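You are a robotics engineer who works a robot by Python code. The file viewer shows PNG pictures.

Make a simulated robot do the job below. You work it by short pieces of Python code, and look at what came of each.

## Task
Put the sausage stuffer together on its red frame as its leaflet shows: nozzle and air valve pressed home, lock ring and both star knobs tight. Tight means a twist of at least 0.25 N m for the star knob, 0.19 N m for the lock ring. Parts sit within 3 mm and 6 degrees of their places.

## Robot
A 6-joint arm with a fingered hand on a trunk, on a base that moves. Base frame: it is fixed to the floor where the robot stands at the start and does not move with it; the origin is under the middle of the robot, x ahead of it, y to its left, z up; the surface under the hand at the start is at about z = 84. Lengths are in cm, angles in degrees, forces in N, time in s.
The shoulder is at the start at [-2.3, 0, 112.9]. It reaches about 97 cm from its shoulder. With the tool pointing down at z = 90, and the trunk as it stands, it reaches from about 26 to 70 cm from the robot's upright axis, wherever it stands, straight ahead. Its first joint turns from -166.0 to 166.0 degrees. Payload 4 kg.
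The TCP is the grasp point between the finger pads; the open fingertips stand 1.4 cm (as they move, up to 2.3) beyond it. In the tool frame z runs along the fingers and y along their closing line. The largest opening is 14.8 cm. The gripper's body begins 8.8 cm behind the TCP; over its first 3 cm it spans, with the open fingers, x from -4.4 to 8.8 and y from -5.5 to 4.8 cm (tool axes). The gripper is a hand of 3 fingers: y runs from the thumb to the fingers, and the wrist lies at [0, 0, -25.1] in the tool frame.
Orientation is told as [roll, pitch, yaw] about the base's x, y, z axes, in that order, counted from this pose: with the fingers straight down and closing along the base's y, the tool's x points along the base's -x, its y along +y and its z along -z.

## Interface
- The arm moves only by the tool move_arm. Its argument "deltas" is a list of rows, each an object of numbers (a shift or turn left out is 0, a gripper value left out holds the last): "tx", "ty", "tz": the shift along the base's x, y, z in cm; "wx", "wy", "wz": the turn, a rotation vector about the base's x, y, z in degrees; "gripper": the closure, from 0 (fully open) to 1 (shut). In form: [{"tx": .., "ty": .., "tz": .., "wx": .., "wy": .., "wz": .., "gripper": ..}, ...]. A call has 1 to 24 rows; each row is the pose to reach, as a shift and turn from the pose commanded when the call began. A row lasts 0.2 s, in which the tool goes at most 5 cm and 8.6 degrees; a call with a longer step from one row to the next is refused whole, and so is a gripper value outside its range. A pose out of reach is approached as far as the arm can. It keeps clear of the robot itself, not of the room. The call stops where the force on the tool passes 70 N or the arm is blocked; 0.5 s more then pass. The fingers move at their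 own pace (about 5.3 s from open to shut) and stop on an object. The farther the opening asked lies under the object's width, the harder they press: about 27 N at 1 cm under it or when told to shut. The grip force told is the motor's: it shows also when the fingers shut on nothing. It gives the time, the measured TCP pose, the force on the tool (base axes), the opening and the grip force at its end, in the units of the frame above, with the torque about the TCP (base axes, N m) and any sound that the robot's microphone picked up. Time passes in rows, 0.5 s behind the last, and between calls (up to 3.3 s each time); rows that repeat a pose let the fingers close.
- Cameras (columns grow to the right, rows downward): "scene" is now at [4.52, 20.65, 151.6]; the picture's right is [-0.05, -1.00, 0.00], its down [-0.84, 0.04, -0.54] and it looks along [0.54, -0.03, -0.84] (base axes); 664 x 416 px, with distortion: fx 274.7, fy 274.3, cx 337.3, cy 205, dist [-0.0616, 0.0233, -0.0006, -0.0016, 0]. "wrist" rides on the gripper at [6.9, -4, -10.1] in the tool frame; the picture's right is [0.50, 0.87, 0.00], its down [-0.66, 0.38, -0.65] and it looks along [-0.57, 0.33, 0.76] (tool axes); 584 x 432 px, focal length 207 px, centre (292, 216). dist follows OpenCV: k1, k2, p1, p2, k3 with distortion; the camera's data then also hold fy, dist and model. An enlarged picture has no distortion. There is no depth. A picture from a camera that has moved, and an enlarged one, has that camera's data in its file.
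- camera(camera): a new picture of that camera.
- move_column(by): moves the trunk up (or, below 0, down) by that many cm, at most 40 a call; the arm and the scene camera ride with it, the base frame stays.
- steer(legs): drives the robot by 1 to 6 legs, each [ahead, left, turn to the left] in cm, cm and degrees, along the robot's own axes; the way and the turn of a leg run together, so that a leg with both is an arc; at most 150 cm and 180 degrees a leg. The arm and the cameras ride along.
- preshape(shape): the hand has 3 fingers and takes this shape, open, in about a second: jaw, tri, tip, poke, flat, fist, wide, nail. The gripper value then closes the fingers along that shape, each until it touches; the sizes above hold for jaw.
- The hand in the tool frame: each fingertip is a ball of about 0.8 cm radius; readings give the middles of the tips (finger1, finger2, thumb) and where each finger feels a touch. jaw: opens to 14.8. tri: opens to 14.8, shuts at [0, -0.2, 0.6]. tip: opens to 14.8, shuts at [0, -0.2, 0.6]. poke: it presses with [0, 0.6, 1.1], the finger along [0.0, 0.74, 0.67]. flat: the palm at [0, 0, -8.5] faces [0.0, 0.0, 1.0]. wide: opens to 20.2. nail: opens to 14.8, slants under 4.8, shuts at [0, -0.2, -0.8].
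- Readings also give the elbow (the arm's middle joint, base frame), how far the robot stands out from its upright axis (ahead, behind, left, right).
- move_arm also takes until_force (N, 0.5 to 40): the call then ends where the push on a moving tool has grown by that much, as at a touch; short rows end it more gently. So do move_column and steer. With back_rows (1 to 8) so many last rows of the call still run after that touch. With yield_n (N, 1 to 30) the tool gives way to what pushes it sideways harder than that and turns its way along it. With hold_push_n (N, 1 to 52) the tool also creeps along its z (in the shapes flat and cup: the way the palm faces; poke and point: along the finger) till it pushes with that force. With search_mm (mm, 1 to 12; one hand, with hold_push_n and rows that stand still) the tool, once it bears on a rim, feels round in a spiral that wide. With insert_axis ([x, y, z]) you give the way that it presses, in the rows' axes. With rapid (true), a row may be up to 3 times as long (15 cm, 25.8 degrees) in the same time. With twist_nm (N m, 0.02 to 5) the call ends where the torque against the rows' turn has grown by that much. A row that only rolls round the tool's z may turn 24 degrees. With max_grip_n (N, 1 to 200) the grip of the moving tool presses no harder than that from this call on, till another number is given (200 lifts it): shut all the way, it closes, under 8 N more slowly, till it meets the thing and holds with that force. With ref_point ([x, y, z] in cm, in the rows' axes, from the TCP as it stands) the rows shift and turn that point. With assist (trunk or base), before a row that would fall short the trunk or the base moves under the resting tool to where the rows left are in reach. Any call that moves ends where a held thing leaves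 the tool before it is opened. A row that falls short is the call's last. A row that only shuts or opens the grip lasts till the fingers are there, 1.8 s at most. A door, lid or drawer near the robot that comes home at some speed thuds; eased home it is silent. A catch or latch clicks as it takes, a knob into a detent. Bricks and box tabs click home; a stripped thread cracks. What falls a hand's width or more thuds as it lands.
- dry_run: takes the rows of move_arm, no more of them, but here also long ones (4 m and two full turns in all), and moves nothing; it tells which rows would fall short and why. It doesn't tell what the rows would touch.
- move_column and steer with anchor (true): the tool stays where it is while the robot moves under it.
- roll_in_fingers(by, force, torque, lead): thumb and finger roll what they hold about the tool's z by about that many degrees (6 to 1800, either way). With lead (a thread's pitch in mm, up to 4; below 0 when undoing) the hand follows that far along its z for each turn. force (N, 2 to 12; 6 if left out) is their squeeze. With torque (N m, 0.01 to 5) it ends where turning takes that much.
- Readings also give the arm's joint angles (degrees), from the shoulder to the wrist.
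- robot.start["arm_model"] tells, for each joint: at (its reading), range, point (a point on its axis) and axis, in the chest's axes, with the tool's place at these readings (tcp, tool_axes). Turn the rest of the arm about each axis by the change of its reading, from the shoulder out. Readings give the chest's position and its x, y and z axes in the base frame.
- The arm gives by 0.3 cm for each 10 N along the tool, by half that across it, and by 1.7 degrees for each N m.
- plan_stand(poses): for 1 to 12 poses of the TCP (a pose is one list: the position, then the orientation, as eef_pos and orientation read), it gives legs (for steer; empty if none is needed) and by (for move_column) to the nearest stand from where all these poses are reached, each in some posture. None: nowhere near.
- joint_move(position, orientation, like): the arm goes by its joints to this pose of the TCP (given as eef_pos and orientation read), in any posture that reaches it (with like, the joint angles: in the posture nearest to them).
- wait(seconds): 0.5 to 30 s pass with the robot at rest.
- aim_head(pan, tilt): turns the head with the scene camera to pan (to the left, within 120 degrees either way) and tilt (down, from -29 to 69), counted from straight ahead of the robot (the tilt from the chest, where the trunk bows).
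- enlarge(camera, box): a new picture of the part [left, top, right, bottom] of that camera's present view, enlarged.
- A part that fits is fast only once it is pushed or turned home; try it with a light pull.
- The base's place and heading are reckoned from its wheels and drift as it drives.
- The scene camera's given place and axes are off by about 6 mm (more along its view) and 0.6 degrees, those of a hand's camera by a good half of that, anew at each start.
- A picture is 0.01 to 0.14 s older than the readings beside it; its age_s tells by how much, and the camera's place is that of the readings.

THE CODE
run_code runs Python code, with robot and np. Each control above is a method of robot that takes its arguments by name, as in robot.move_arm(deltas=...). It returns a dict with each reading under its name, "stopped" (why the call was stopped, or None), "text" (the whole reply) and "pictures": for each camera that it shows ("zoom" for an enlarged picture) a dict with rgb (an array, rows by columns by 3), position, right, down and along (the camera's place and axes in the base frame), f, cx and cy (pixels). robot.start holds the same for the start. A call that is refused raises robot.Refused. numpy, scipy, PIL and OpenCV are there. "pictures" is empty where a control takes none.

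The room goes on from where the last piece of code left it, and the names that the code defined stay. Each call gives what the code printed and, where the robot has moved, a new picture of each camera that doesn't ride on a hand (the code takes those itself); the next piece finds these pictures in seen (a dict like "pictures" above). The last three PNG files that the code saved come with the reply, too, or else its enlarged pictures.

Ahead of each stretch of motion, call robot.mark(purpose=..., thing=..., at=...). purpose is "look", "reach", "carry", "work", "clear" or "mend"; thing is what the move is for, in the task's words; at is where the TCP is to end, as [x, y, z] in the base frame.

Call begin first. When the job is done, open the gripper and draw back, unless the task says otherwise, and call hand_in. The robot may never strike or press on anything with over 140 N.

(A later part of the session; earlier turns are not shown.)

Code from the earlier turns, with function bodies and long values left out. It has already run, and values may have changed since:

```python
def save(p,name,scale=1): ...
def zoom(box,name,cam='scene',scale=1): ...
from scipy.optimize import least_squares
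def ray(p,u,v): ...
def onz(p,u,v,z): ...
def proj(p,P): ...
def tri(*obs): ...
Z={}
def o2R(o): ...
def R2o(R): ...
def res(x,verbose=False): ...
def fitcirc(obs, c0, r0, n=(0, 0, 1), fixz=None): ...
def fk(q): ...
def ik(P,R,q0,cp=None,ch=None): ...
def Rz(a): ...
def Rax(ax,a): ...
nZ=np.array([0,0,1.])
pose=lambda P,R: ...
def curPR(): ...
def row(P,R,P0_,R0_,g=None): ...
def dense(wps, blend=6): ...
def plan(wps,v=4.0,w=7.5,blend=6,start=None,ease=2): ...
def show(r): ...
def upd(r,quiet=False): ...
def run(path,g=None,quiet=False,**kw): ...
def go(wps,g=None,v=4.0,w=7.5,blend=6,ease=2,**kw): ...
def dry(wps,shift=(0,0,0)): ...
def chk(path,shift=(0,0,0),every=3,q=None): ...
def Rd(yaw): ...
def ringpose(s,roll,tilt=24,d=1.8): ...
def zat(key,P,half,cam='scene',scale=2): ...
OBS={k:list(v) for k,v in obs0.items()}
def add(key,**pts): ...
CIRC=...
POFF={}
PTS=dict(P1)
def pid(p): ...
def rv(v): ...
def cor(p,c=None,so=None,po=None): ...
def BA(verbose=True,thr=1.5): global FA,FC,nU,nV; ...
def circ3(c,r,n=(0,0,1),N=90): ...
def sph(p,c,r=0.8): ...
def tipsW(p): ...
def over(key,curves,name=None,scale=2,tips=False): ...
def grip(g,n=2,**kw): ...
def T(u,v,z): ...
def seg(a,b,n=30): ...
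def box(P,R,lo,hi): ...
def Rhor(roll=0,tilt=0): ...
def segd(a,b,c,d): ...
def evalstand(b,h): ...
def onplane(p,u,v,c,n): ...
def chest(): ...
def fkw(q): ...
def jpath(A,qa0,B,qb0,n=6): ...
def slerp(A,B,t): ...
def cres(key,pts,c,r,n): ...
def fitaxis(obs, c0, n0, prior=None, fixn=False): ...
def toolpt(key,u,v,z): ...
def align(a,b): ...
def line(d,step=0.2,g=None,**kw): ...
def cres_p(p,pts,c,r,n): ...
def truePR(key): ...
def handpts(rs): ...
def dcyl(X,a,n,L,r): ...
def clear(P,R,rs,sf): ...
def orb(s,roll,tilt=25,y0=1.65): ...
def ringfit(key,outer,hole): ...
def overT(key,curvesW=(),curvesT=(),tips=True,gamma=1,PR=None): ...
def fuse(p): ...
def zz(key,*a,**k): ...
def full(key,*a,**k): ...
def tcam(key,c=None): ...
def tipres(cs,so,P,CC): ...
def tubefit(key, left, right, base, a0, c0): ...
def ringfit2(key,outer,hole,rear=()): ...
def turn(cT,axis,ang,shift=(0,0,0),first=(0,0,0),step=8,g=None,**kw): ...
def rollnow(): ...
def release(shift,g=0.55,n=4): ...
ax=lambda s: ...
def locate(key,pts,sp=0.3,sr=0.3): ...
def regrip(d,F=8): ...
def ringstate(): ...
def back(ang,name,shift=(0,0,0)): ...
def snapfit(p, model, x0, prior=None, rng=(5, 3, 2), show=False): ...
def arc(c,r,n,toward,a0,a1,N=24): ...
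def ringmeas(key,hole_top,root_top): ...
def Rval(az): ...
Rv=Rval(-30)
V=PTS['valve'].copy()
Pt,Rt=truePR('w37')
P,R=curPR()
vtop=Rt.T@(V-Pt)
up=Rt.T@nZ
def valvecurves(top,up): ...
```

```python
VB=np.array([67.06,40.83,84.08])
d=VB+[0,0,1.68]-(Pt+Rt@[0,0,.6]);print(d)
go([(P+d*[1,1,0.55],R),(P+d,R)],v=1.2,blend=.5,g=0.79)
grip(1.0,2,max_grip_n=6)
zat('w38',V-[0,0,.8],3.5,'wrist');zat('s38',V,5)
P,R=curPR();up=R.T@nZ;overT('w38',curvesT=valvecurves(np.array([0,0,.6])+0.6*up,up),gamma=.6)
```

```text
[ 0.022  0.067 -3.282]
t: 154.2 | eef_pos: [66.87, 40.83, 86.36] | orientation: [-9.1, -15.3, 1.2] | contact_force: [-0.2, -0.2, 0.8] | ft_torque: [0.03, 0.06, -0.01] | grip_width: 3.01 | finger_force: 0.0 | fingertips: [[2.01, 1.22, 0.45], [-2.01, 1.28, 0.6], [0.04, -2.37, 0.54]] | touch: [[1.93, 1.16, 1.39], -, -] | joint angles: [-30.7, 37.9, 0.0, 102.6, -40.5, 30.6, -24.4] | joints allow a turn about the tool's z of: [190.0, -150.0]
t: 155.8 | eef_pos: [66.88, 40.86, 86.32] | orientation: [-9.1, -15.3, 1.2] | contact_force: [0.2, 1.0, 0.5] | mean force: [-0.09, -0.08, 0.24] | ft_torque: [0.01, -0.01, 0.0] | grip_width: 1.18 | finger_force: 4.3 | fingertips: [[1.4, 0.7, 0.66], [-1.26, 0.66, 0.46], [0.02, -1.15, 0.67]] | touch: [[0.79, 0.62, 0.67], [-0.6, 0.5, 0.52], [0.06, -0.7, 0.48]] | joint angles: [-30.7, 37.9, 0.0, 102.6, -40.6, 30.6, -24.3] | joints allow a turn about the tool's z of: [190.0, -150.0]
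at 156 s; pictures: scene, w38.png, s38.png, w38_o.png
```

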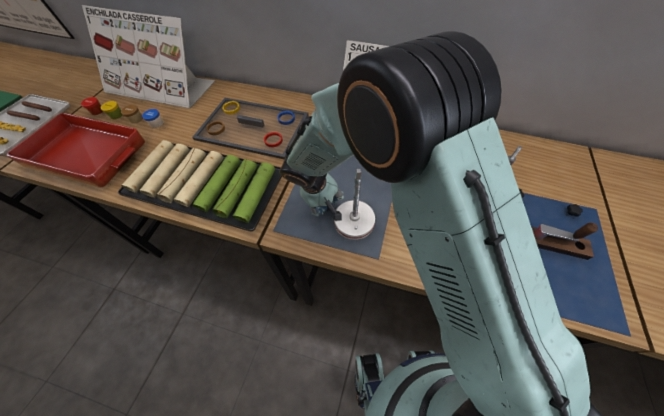

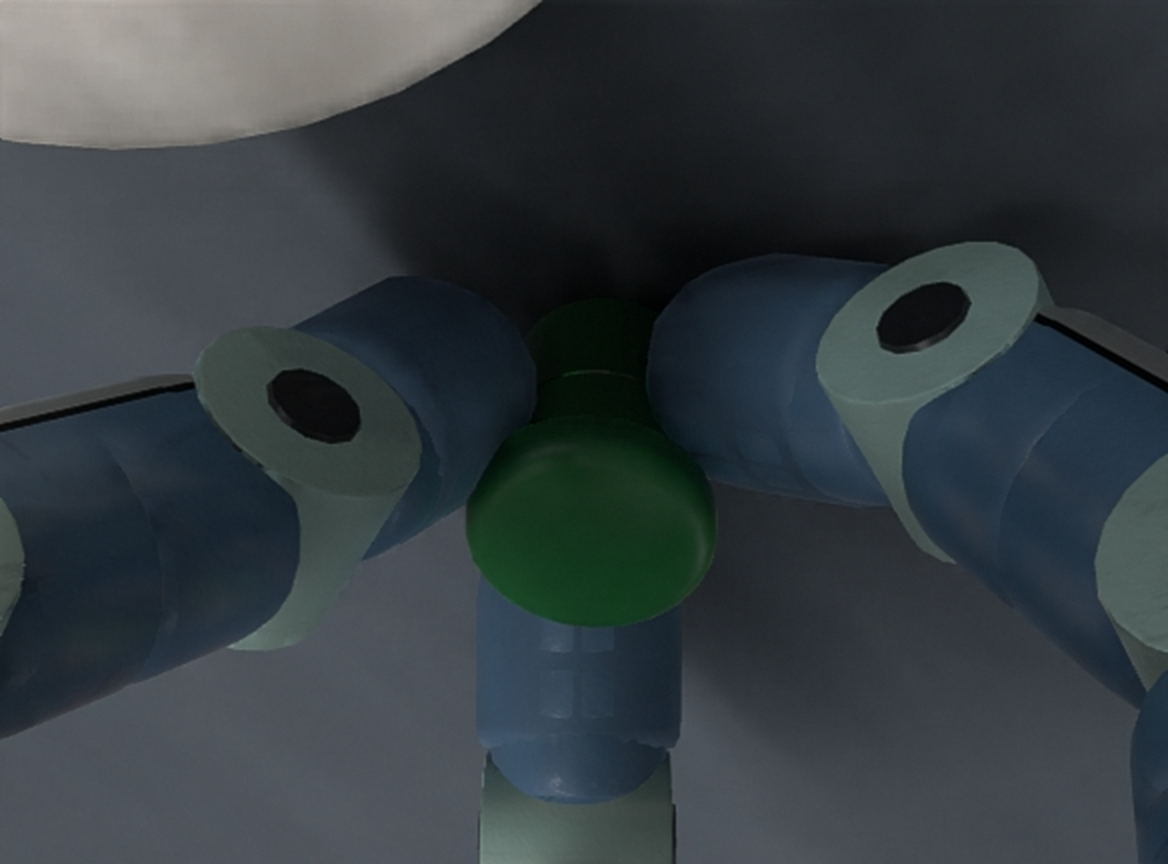

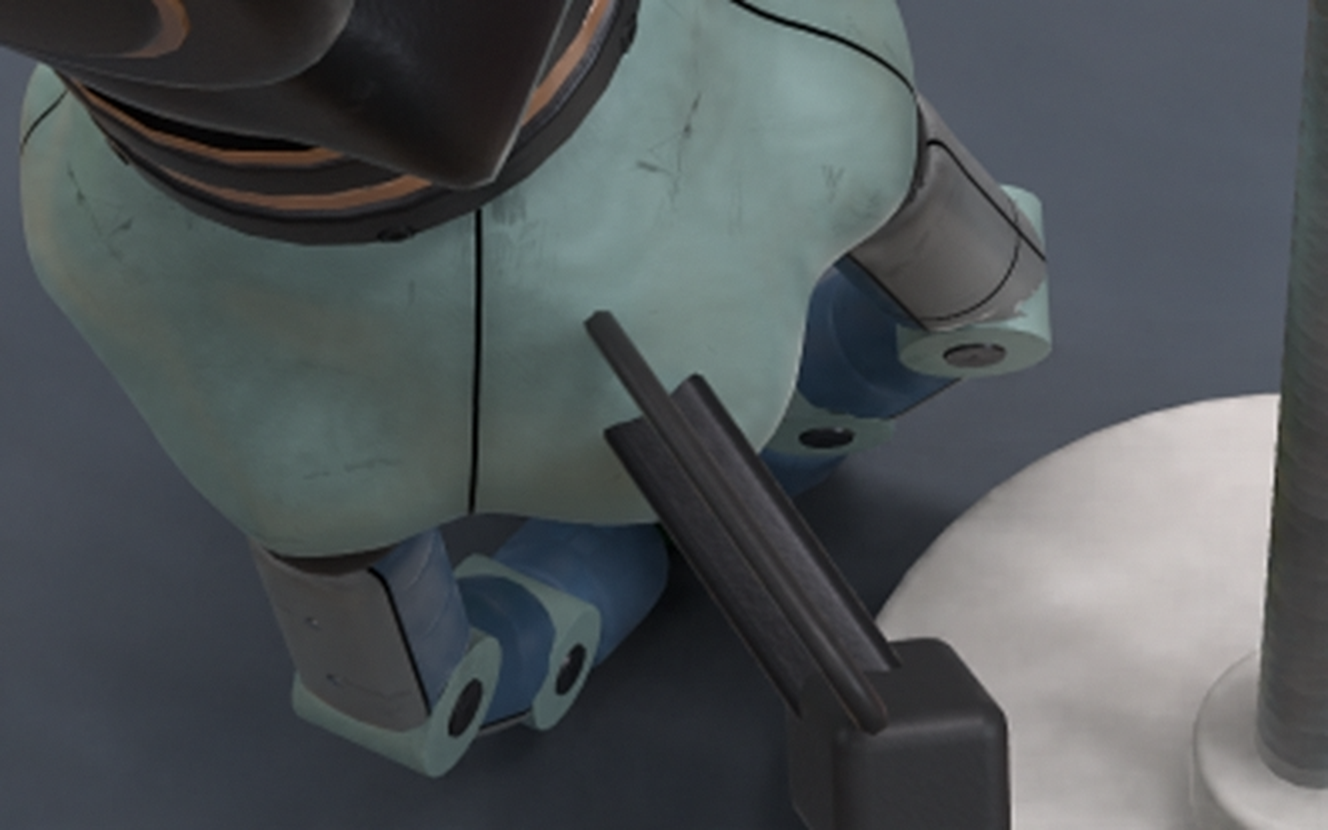

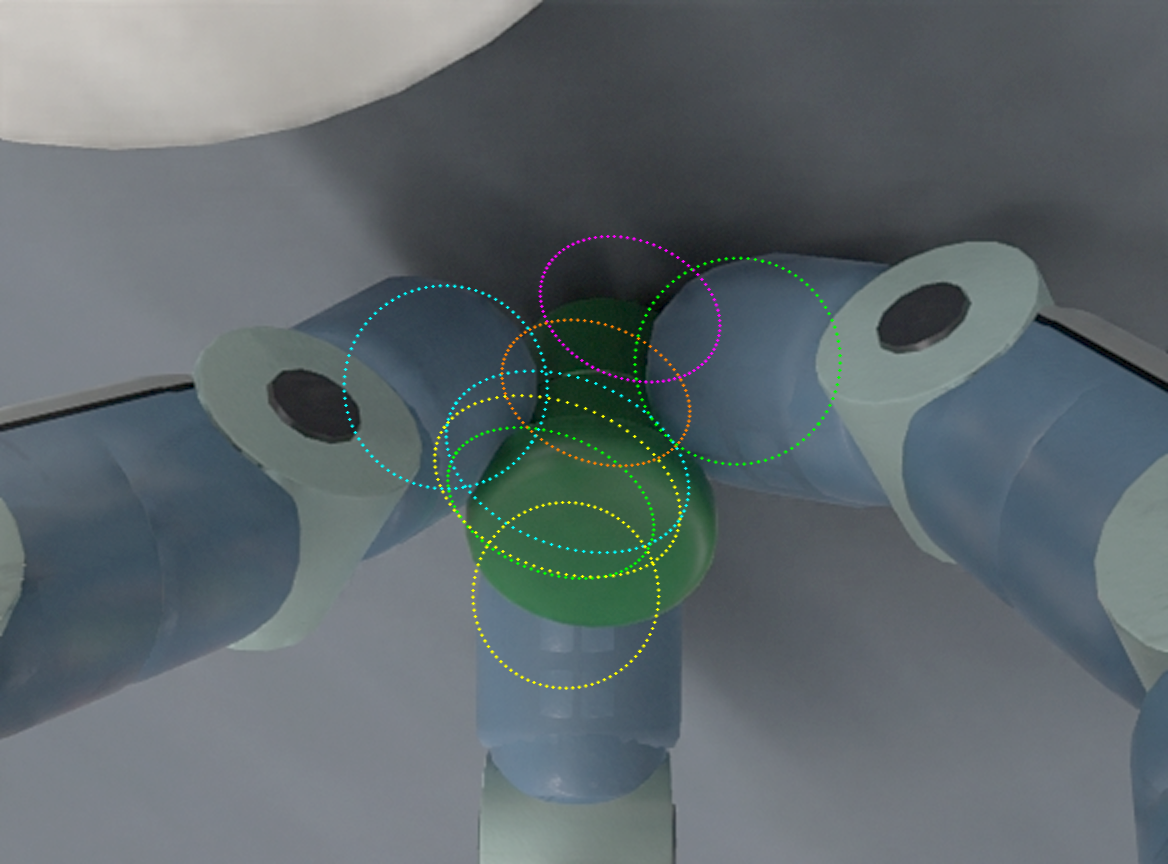

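```python
def vres(p,top,up,hm,H,head_far,head_near,mid,base):
    return np.r_[cres_p(p,head_far,top-0.12*up,0.995,up),cres_p(p,head_near,top-0.33*up,0.995,up),cres_p(p,mid,top-hm*up,.79,up),cres_p(p,base,top-H*up,.79,up)]
o37=([(496,408),(600,502),(527,472),(655,483)],[(570,335),(682,420),(640,355)],[(600,304),(555,322),(660,331),(680,367)],[(625,251),(700,315),(672,269),(585,263)])
up37=Rt.T@nZ;p=tcam('w37')
s=least_squares(lambda x:np.r_[vres(p,x[:3],up37,x[3],x[4],*o37),((Pt+Rt@x[:3])[:2]-VB[:2])/0.05],np.r_[vtop,1.2,2.3],loss='soft_l1');print(s.x,np.round(s.fun,1),Pt+Rt@s.x[:3]);hm,H=s.x[3:]
def valvefit(key,o):
    p=tcam(key);un=lambda x:np.array([x[3],x[4],-1])/np.linalg.norm([x[3],x[4],-1])
    s=least_squares(lambda x:vres(p,x[:3],un(x),hm,H,*o),[0,0,-.3,0,0],loss='soft_l1');top,up=s.x[:3],un(s.x)
    print('top',top,'up',up,'tilt',np.degrees(np.arccos(-up[2])),'dir',np.degrees(np.arctan2(up[1],up[0])),'base',top-H*up,np.round(s.fun,1))
    overT(key,curvesT=[circ3(top-0.12*up,.995,up),circ3(top-.33*up,.995,up),circ3(top-hm*up,.79,up),circ3(top-H*up,.79,up)],gamma=.55,tips=False);return top,up
top,up=valvefit('w38',([(467,520),(718,525),(594,627),(505,594),(685,594)],[(590,417),(520,436),(670,443)],[(600,371),(560,377),(636,378)],[(603,298),(545,317),(655,312)]))
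```

```text
[0.655 0.468 3.079 1.184 2.229] [-0.7  0.8  0.1 -0.8  0.  -0.2  0.1  0.4 -0.4 -0.3  0.1  0.2  0.2 -0.4  0.1  0.2 -0. ] [67.068 40.83  86.437]
top [-0.109  0.263 -0.279] up [-0.061 -0.018 -0.998] tilt 3.6174890567898426 dir -163.70511114887304 base [0.026 0.302 1.946] [-0.4 -0.   1.9  0.1 -1.1  0.6 -1.1 -1.   0.7  0.3  0.6  0.2 -0.4 -0.1]
at 156 s; pictures: w38_o.png
```

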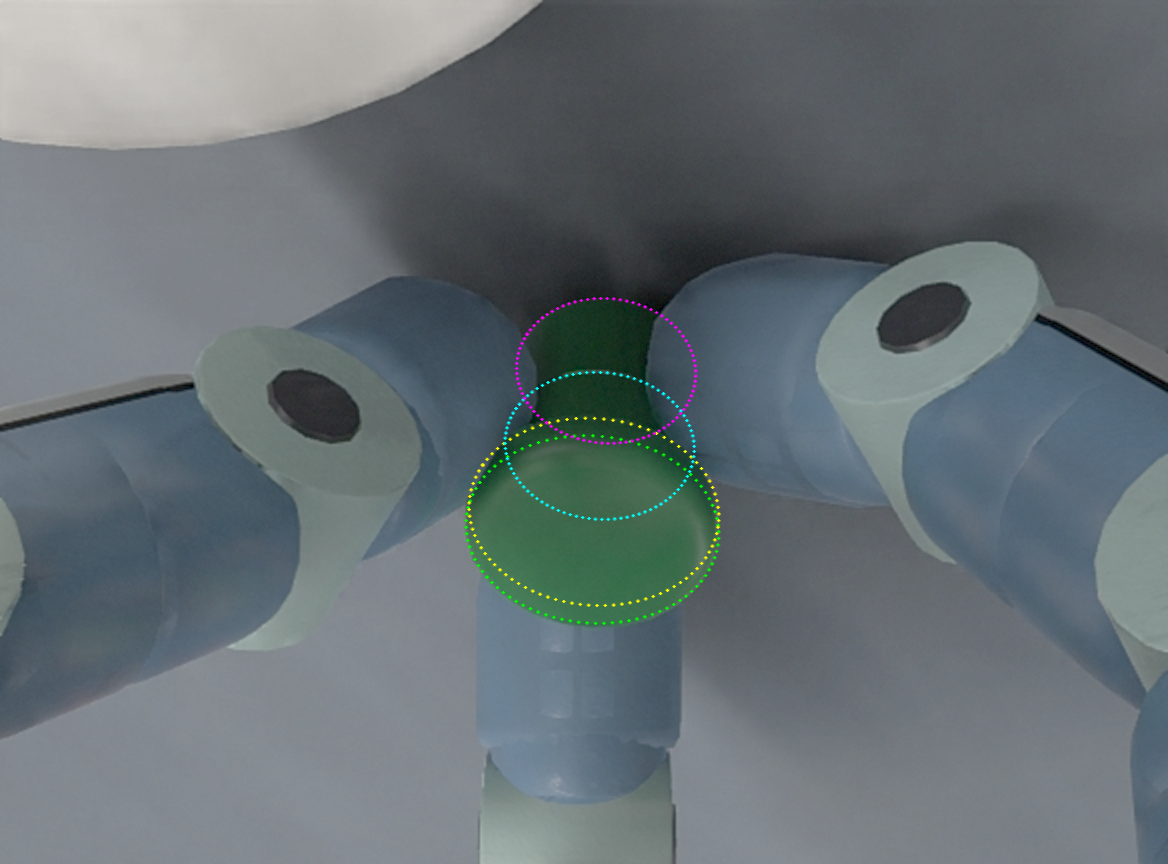

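```python
ST=PTS['stem'].copy();RT=PTS['rodtop'].copy();print(ST,RT)
print(fitcirc([('s36p',[(529,492),(902,505),(720,657),(640,352),(800,358)]),('s1_pis',[(537,460),(930,460),(740,626),(800,296),(660,300)]),('w36',[(578,309),(384,30)]),('w37',[(270,124),(500,66),(50,85)])],[61.2,33.3,86.2],5.8))
def rodclear(P,R,rs):
    H_=handpts(rs);X=P+H_[:,:3]@R.T;d=dcyl(X,RT*[1,1,0]+84*nZ,nZ,22.6,0.69)-H_[:,3]
    Rd_=(np.array([[RT[0],RT[1],z] for z in np.arange(86,106.6,.1)])-P)@R
    q=np.maximum(np.array([-4.4,-4.8,-13.6])-Rd_,Rd_-[4.4,4.8,-8.8]);bx=np.linalg.norm(np.maximum(q,0),axis=1).min()-.69
    cy=dcyl(Rd_,np.array([0,0,-13.6]),nZ,4.8,4.8).min()-.69;cam=np.linalg.norm(Rd_-[7.3,-4.2,-10.8],axis=1).min()-2.7
    return np.round([d.min(),bx,cy,cam],2)
baseT=top-H*up
def Rv2(th,yaw): return Rax([0,1,0],-th)@Rd(yaw)
for yaw in (8,14,20):
    for th in (7,9,11):
        R_=Rv2(th,yaw);print(yaw,th,'mismatch',round(np.degrees(np.arccos((R_@up)[2])),1),rodclear(ST*[1,1,0]+86.5*nZ-R_@baseT,R_,[1.5,1.4,1.2]))
Rp=Rv2(11,16)
w=[(P+[0,0,5],R),(np.array([59,41,92.5]),slerp(R,Rp,.5)),(ST+[-1.0,0.3,2.5]-Rp@baseT,Rp),(ST+[0,0,1.3]-Rp@baseT,Rp)]
for a_,b_ in plan(w,v=2.2,blend=[2,4,1]): print(a_,rodclear(a_,b_,[1.5,1.4,1.2]))
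```

```text
[57.716 33.242 87.825] [ 61.223  33.33  106.578]
(array([61.219, 33.343, 86.749,  5.593]), array([ 0.  ,  0.04, -0.04, -0.11, -0.04,  0.  ,  0.04, -0.03, -0.08, -0.04,  0.04,  0.03,  0.05,  0.04,  0.08]))
8 7 mismatch 3.5 [ 0.36 -0.3  -0.68 10.15]
8 9 mismatch 5.4 [ 0.44  0.09 -0.29 10.52]
8 11 mismatch 7.4 [ 0.53  0.48  0.1  10.88]
14 7 mismatch 3.4 [ 0.66 -0.39 -0.72  9.92]
14 9 mismatch 5.4 [ 0.74 -0.01 -0.33 10.28]
14 11 mismatch 7.4 [ 0.82  0.38  0.07 10.64]
20 7 mismatch 3.4 [ 0.96 -0.52 -0.73  9.66]
20 9 mismatch 5.4 [ 1.03 -0.15 -0.36 10.01]
20 11 mismatch 7.4 [ 1.11  0.22  0.04 10.35]
[66.88  40.86  87.133] [3.69 3.37 4.   3.82]
[66.88  40.86  88.758] [3.69 3.37 4.   3.82]
[66.516 40.866 90.722] [3.41 3.39 3.88 4.07]
[64.774 40.897 91.635] [2.31 3.2  3.35 4.92]
[62.765 40.931 91.936] [1.49 3.16 3.16 6.22]
[60.786 40.613 92.204] [1.17 2.87 3.03 7.48]
[59.093 39.535 92.368] [1.06 1.91 2.53 8.44]
[57.991 37.842 92.396] [1.33 0.37 1.7  9.11]
[57.328 35.923 92.34 ] [ 1.76 -0.06  0.97  9.8 ]
[56.7   33.992 92.27 ] [ 2.15  0.83  0.88 10.82]
[57.025 33.087 91.567] [ 1.33  0.71  0.48 10.86]
[57.451 32.959 91.056] [ 0.92  0.33  0.06 10.54]
at 156 s; pictures: none, as the robot has not moved
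```

```python
Rp=Rv2(11,13)
robot.mark(purpose='carry',thing='air valve',at=[57.4,33.0,88.5])
w=[(P+[0,0.3,5.5],R),(np.array([57,42,92.5]),slerp(R,Rp,.5)),(ST+[-1.8,0.3,2.3]-Rp@baseT,Rp),(ST+[-0.4,0,1.3]-Rp@baseT,Rp)]
pa=plan(w,v=2.2,blend=[2,5,1]);print(np.min([rodclear(a_,b_,[1.5,1.4,1.2]) for a_,b_ in pa],0))
run(pa)
P,R=curPR();zat('w39',ST+[0,0,1.5],3.8,'wrist');zat('s39',ST+[2,0,5],9);full('w39f')
```

```text
[1.08 0.79 0.48 3.85]
t: 158.9 | eef_pos: [57.14, 33.03, 90.94] | orientation: [-2.5, -10.7, 13.0] | contact_force: [0.3, 0.4, 0.1] | ft_torque: [0.0, 0.02, 0.03] | grip_width: 1.3 | finger_force: 4.7 | fingertips: [[1.4, 0.7, 0.66], [-1.26, 0.66, 0.46], [-0.05, -1.29, 0.63]] | touch: [[0.81, 0.5, 0.67], [-0.65, 0.34, 0.49], [-0.01, -0.79, 0.49]] | joint angles: [-22.3, 19.3, 0.0, 127.7, -23.8, 17.5, -58.1] | joints allow a turn about the tool's z of: [230.0, -110.0]
at 159 s; pictures: scene, w39.png, s39.png, w39f.png
```

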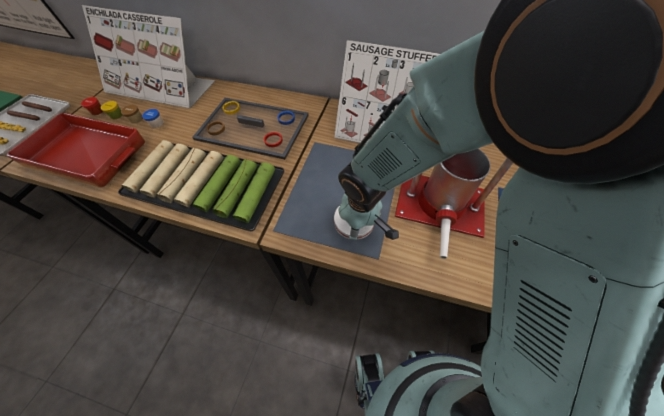

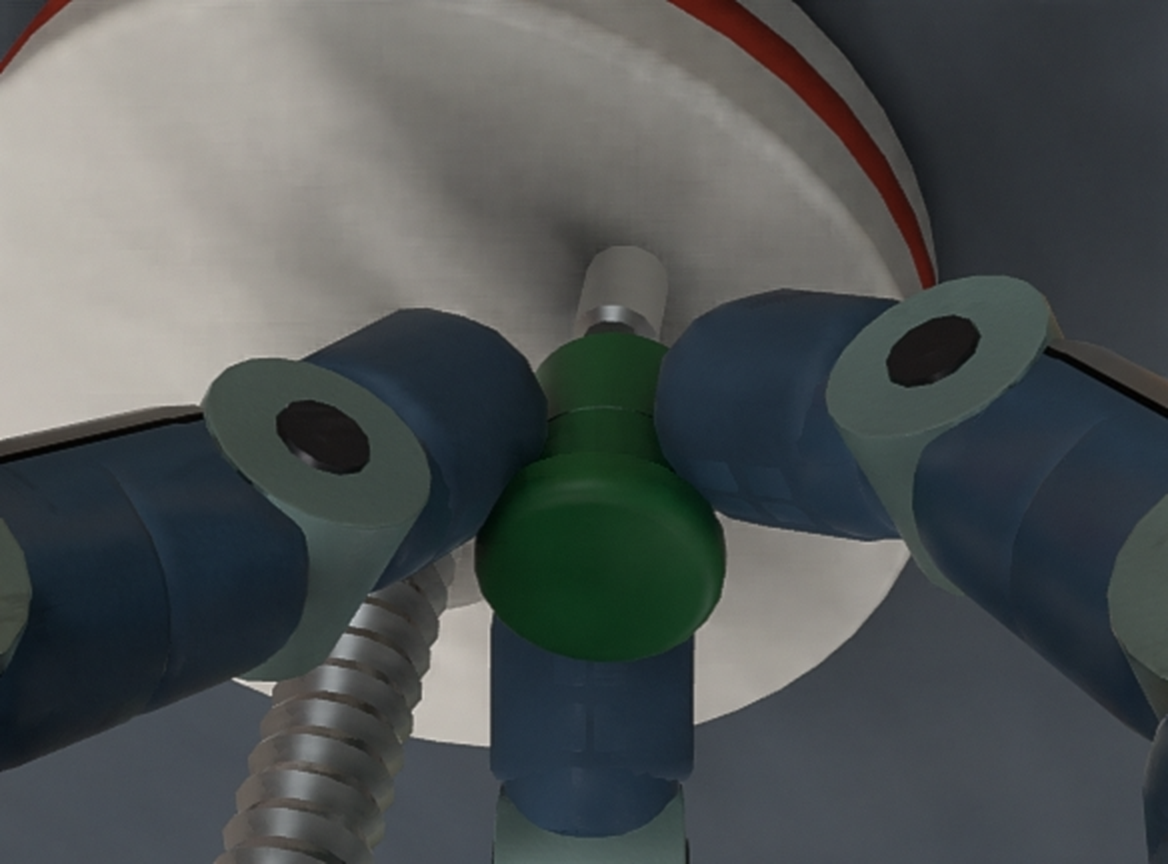

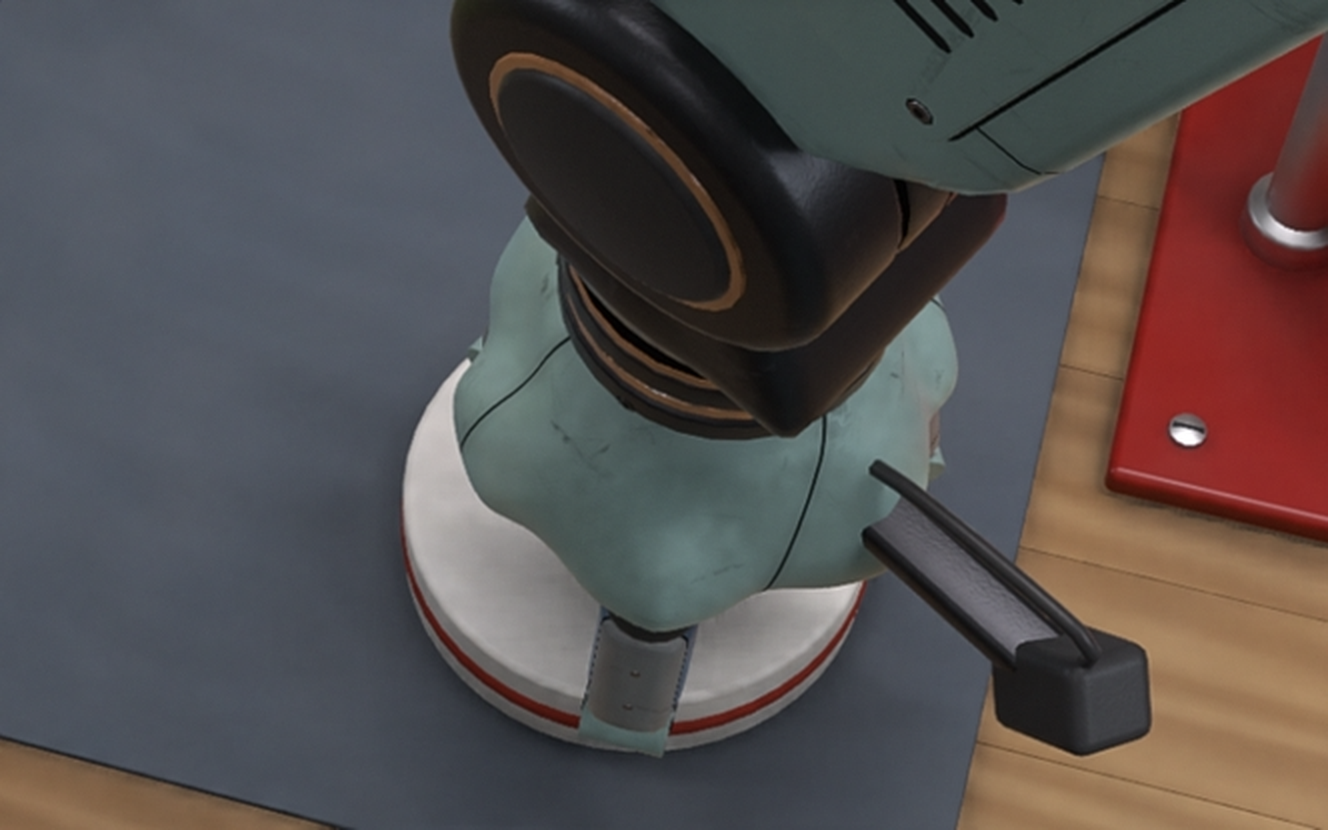

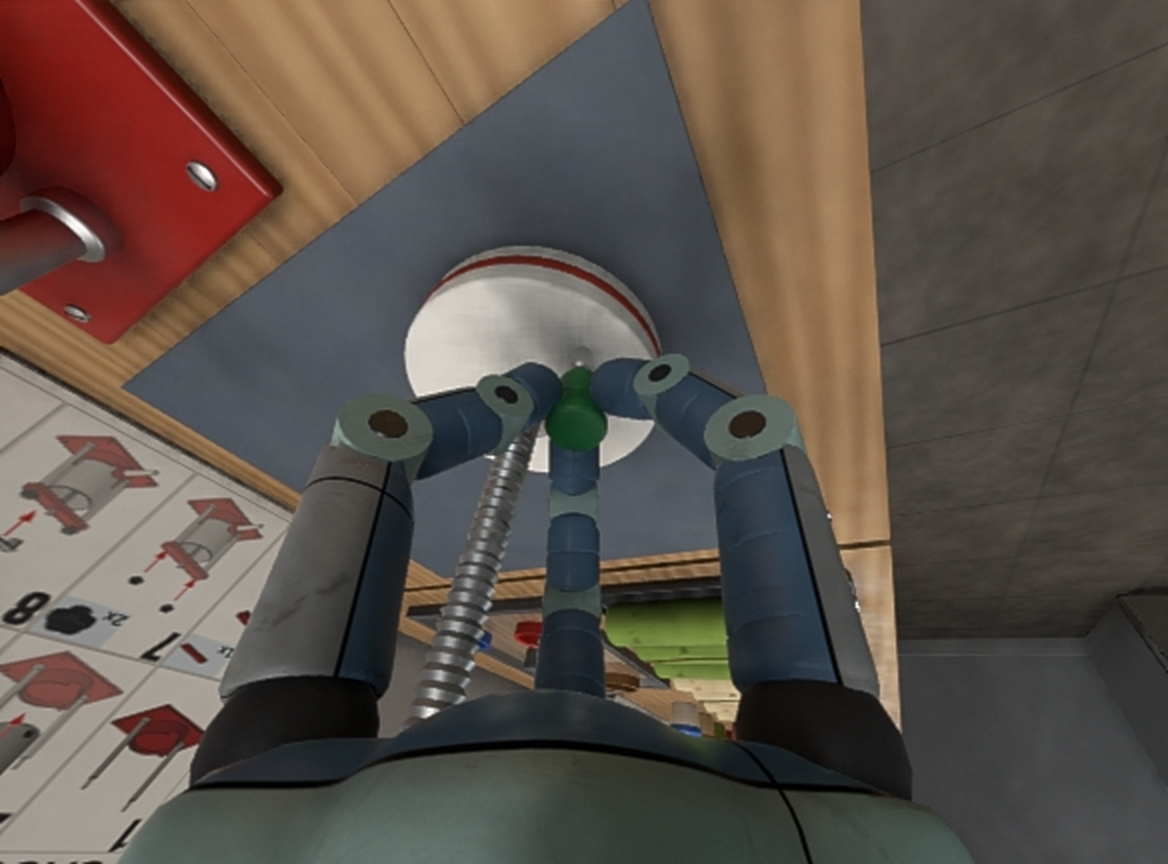

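```python
add('w39f',screwFL=(201,176),screwBL=(77,313),matL_BR=(122,386))
CIRC['stembase']=dict(x=[57.7,33.25,86.5,.42],obs=[('s36p',[(728,603),(714,592),(742,592)]),('s1_pis',[(739,569),(724,555),(754,556)]),('w39',[(625,246),(585,280),(667,285),(598,256),(655,257)])])
CIRC['pistop']=dict(x=[61.2,33.3,86.5,5.65],obs=[('s36p',[(529,492),(902,505),(720,657),(640,352),(800,358)]),('s1_pis',[(537,460),(930,460),(740,626),(800,296),(660,300)]),('w36',[(578,309),(384,30)]),('w37',[(270,124),(500,66),(50,85)]),('w39',[(470,746),(800,678)]),('w39f',[(404,355)])])
BA(False);print(PTS['stem'],PTS['matL_BR']);Pt,Rt=truePR('w39');print(Pt,P,R2o(Rt))
top,up=valvefit('w39',([(476,556),(726,560),(603,662),(514,629),(694,628)],[(598,453),(528,472),(678,478)],[(608,407),(560,415),(645,414)],[(610,332),(553,351),(660,344)]))
sb=CIRC['stembase']['x'];baseT=top-H*up;B_=Pt+Rt@baseT;print(B_,B_-sb[:3],Rt@up)
overT('w39',[circ3(sb[:3],sb[3]),circ3(sb[:3]+[0,0,1.2],sb[3]),circ3(B_,.79,Rt@up),circ3(CIRC['pistop']['x'][:3],CIRC['pistop']['x'][3])],PR=(Pt,Rt),gamma=.7)
```

```text
big s1_right blkFL [-1.587 -0.548]
   big w10f screwFR [ 0.591 -1.604]
   big w1_right blkFL [ 0.405 -2.022]
   big w21f matL_BR [-1.512 -0.119]
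   big w36 screwBL [ 1.905 -0.398]
   big w_cyl studL [1.023 2.143]
   big w_cyl shoulderR [0.46  1.589]
   big w_cyl stem [-0.504  1.729]
   big s36p pistop [ 0.278  0.555 -0.532 -1.776 -0.731]
   big w36 pistop [1.529 0.158]
cost 73.9701573541216 
scene [-0.254 -0.511  0.216  0.22  -0.278  0.009] [0.06  0.056 0.061 0.08  0.083 0.084] 
wrist [ 0.347  0.214 -0.3    0.332 -0.016 -0.09 ] [0.052 0.053 0.057 0.026 0.025 0.043] 
stands {3: array([0., 0., 0.]), 0: array([0.343, 0.633, 0.283]), 1: array([0.276, 0.228, 0.165]), 2: array([0.251, 0.237, 0.014])}
cylrim [79.307 32.293 98.968  6.102]
cupin [66.533  7.21  89.177  6.299]
rim6 [ 66.646   7.213 102.711   6.107]
ringhole [ 35.786 -23.436  86.241   1.175]
vbase [67.032 40.847 84.26   0.792]
stembase [57.614 33.262 87.194  0.407]
pistop [61.119 33.384 86.99   5.569]
FC [66.578  7.205  0.   ] FA -18.356739484490035
[57.747 33.271 87.828] [83.92 16.4  84.05]
[57.138 33.04  90.993] [57.14 33.03 90.94] [ -2.386 -10.608  12.991]
top [-0.148  0.243 -0.291] up [-0.067 -0.01  -0.998] tilt 3.8567578940028535 dir -171.43645521995316 base [0.    0.265 1.933] [-0.6 -0.1  2.2  0.1 -1.2  0.8 -0.9 -0.7  0.3  0.4  0.3  0.3 -0.4  0. ]
[57.445 33.3   89.084] [-0.169  0.037  1.89 ] [-0.122  0.004  0.992]
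at 159 s; pictures: w39_o.png
```

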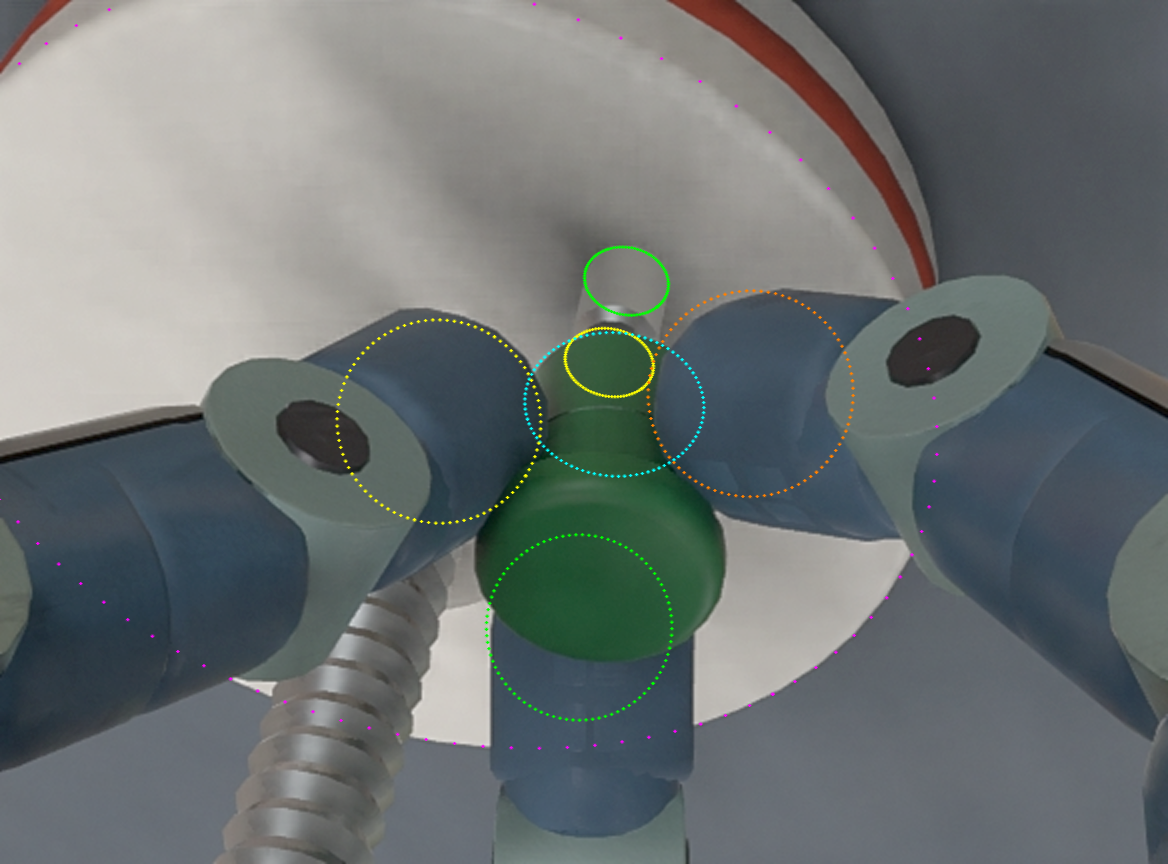

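```python
pc=np.array([61.2,33.37,0])
cur=[circ3(pc+84.05*nZ,5.62,N=200),circ3(pc+86.7*nZ,5.62,N=200),circ3(pc+87.1*nZ,5.62,N=200)]
over('w19b',cur);over('s1_pis',cur+[circ3([57.72,33.27,86.9],.41),circ3([57.72,33.27,87.85],.3)]);overT('w39',cur+[circ3([57.72,33.27,86.9],.41),circ3([57.72,33.27,87.85],.3)],PR=(Pt,Rt),tips=False)
```

```text
at 159 s; pictures: w19b_o.png, s1_pis_o.png, w39_o.png
```

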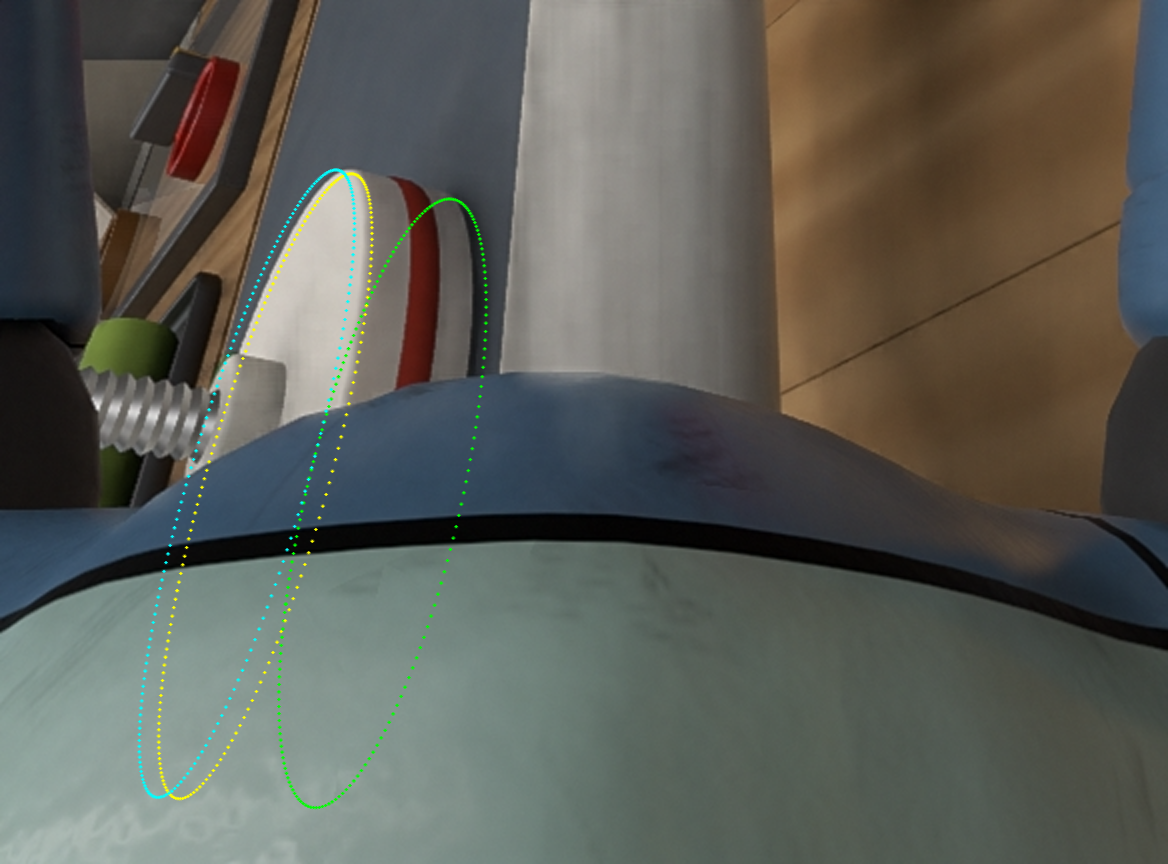

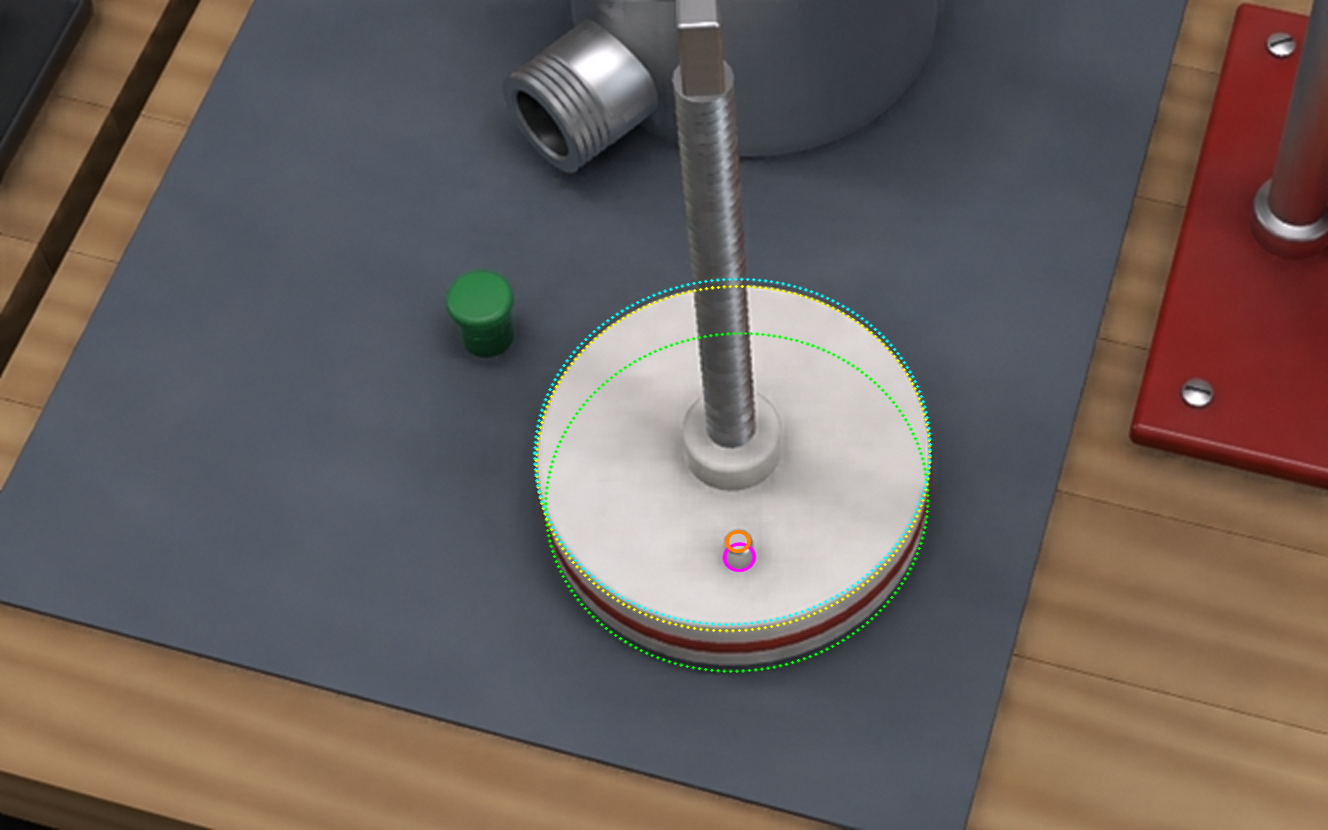

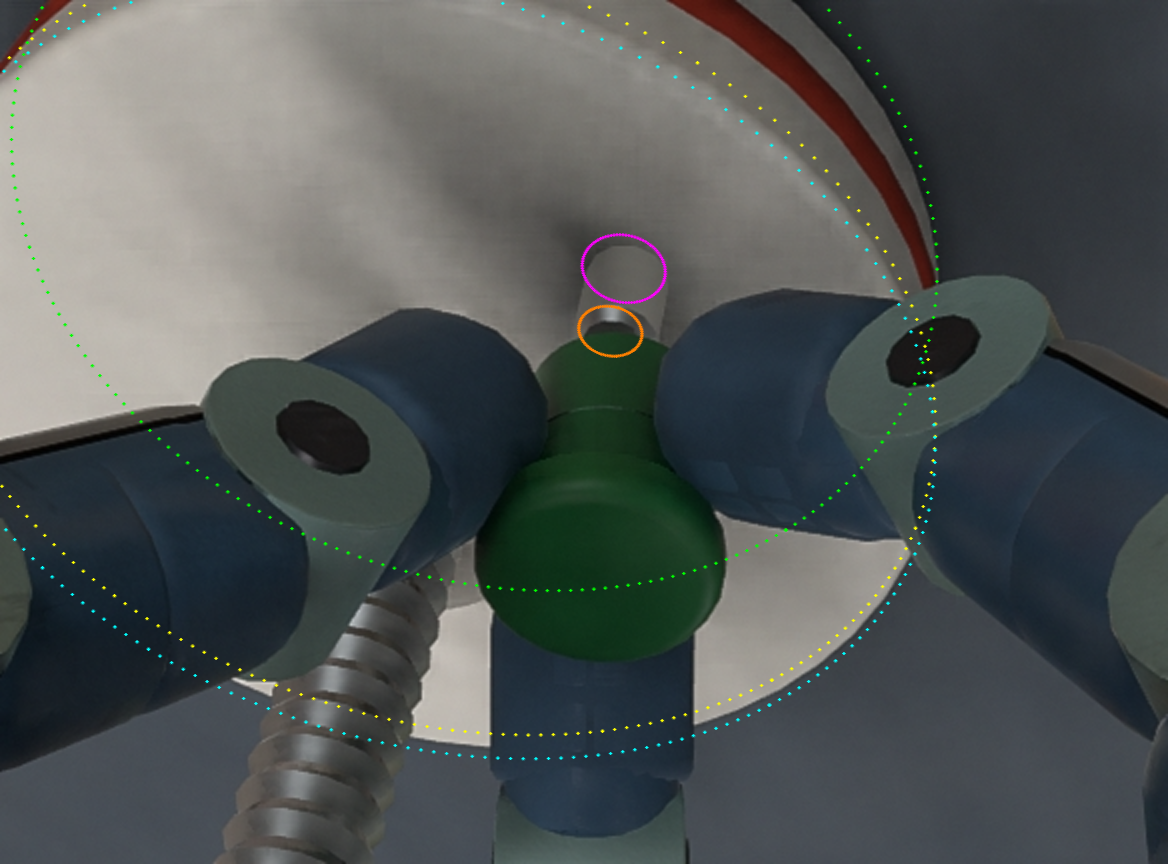

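```python
P,R=curPR();P39=P.copy();d=np.array([0.2,-0.02,0])
robot.mark(purpose='work',thing='air valve',at=[float(x) for x in P+d+[0,0,-2.05]])
go([(P+d+[0,0,-0.5],R),(P+d+[0,0,-2.2],R)],v=0.17,blend=.1,ease=0,until_force=2.5)
P,R=curPR();print(P-P39);zat('w40',ST+[0,0,0.5],3.5,'wrist')
```

```text
t: 161.4 | eef_pos: [57.3, 33.09, 89.7] | orientation: [-2.5, -10.7, 13.0] | contact_force: [1.3, -0.5, 0.1] | ft_torque: [0.03, -0.04, 0.01] | grip_width: 1.24 | finger_force: 5.2 | fingertips: [[1.35, 0.78, 0.56], [-1.26, 0.66, 0.46], [-0.05, -1.29, 0.63]] | touch: [[0.83, 0.37, 0.51], [-0.8, 0.49, 0.63], [0.0, -0.75, 0.44]] | joint angles: [-22.1, 21.1, 0.0, 127.7, -26.6, 15.8, -55.3] | joints allow a turn about the tool's z of: [230.0, -120.0] | stopped in row 10: the force on the tool changed by as much as was asked; the commanded pose now lies on the row's line, as far along as the tool got
STOPPED stopped in row 10: the force on the tool changed by as much as was asked; the commanded pose now lies on the row's line, as far along as the tool got
[ 0.16  0.06 -1.24]
at 161 s; pictures: scene, w40.png
```

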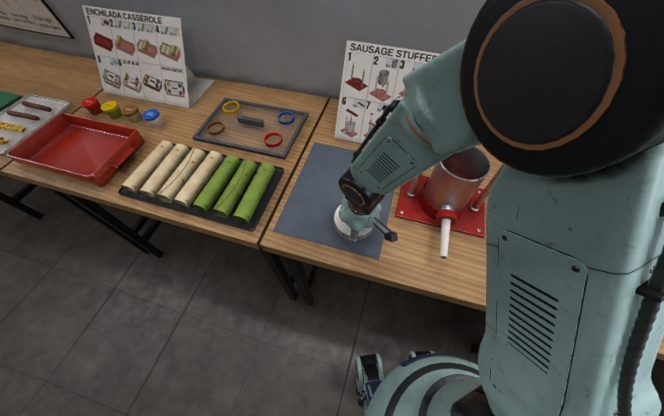

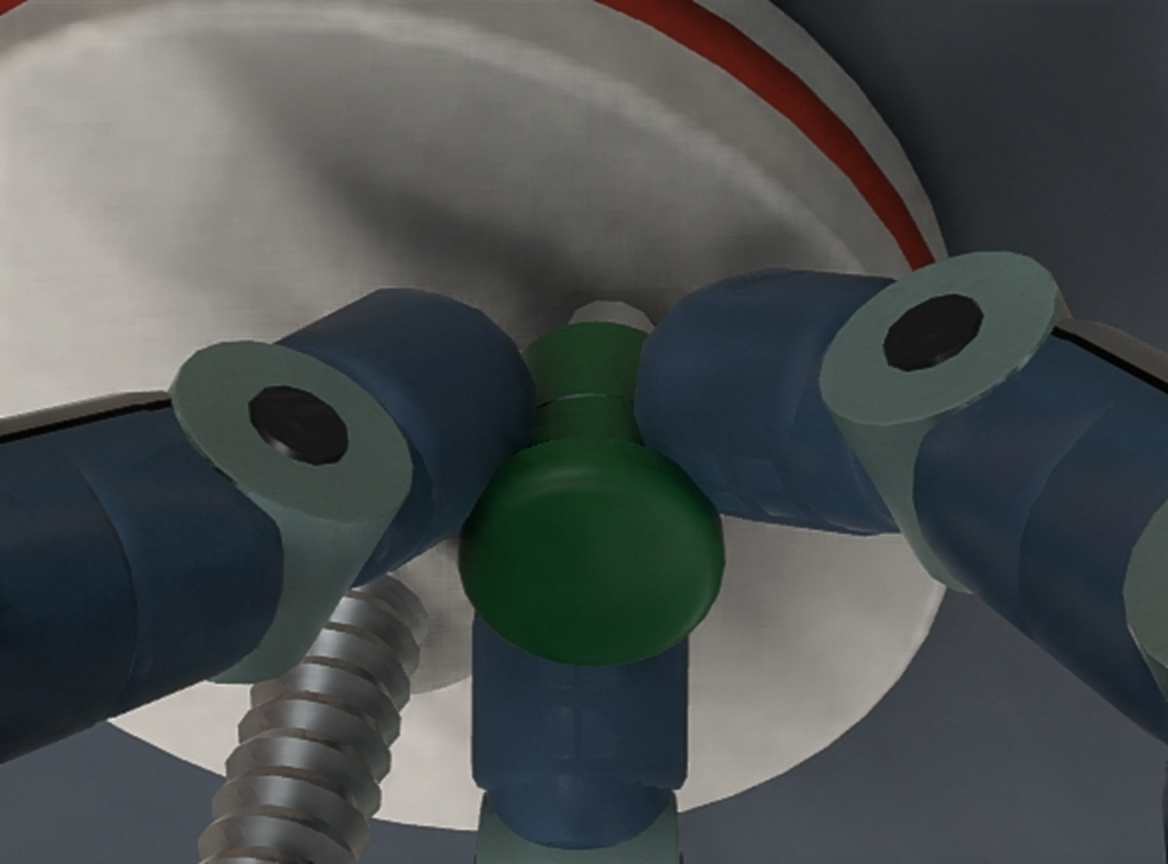

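```python
top,up=valvefit('w40',([(459,552),(724,558),(594,666),(500,632),(690,630)],[(590,440),(515,462),(672,468)],[(597,394),(545,403),(630,399)],[(598,321),(540,341),(645,333)]))
baseT=top-H*up
def pisfit(key,far,near,stem):
    # piston axis in the tool frame from its far top edge and near bottom edge, then the stem's foot on its top plane
    p=tcam(key);u=Z[key]['eef'][1].T@nZ
    s=least_squares(lambda c:np.r_[cres_p(p,far,c-0.15*u,5.6,u),cres_p(p,near,c-2.75*u,5.6,u)],Z[key]['eef'][1].T@(pc+87*nZ-Z[key]['eef'][0]))
    c=s.x;s2=least_squares(lambda x:np.r_[cres_p(p,stem,x,.41,u),(x-c)@u/0.01],onplane(p,stem[0][0]/2,stem[0][1]/2+17,c,u))
    print('piston',c,np.round(s.fun,1),'stem',s2.x,np.linalg.norm(s2.x-c));return c,s2.x
c39,s39=pisfit('w39',[(470,746),(800,678),(890,585),(240,682)],[(800,3),(880,100),(925,205)],[(625,246),(585,280),(667,285),(598,256),(655,257)])
c40,s40=pisfit('w40',[(470,830),(800,757),(925,630),(130,735),(220,778)],[(780,3),(870,100),(930,205)],[(610,301),(575,313),(645,314)])
print(R@(s39-baseT),R@(s40-baseT))
overT('w40',curvesT=[circ3(s40,.41,R.T@nZ),circ3(s40+R.T@nZ,.3,R.T@nZ),circ3(baseT,.79,up),circ3(baseT,.45,up),circ3(c40-.15*R.T@nZ,5.6,R.T@nZ)],tips=False,gamma=.7)
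```

```text
top [-0.178  0.263 -0.244] up [-0.021 -0.019 -1.   ] tilt 1.620764927270582 dir -137.7099209287174 base [-0.132  0.306  1.985] [-0.5 -0.1  2.  -0.  -0.5  0.5 -1.7 -1.8  1.1  1.5  1.2  0.4 -0.7 -0.7]
piston [-3.292 -0.358  4.668] [ 0.6  0.5 -0.9 -0.5 -0.2  0.3  0.3] stem [0.114 0.319 3.995] 3.5367546126861686
piston [-3.387 -0.426  3.412] [ 0.1 -1.4  0.7 -0.4  1.  -0.3 -0.4  0.8] stem [0.046 0.308 2.731] 3.5763490942001983
[ 0.145 -0.043 -2.019] [-0.029 -0.038 -0.766]
at 161 s; pictures: w40_o.png
```

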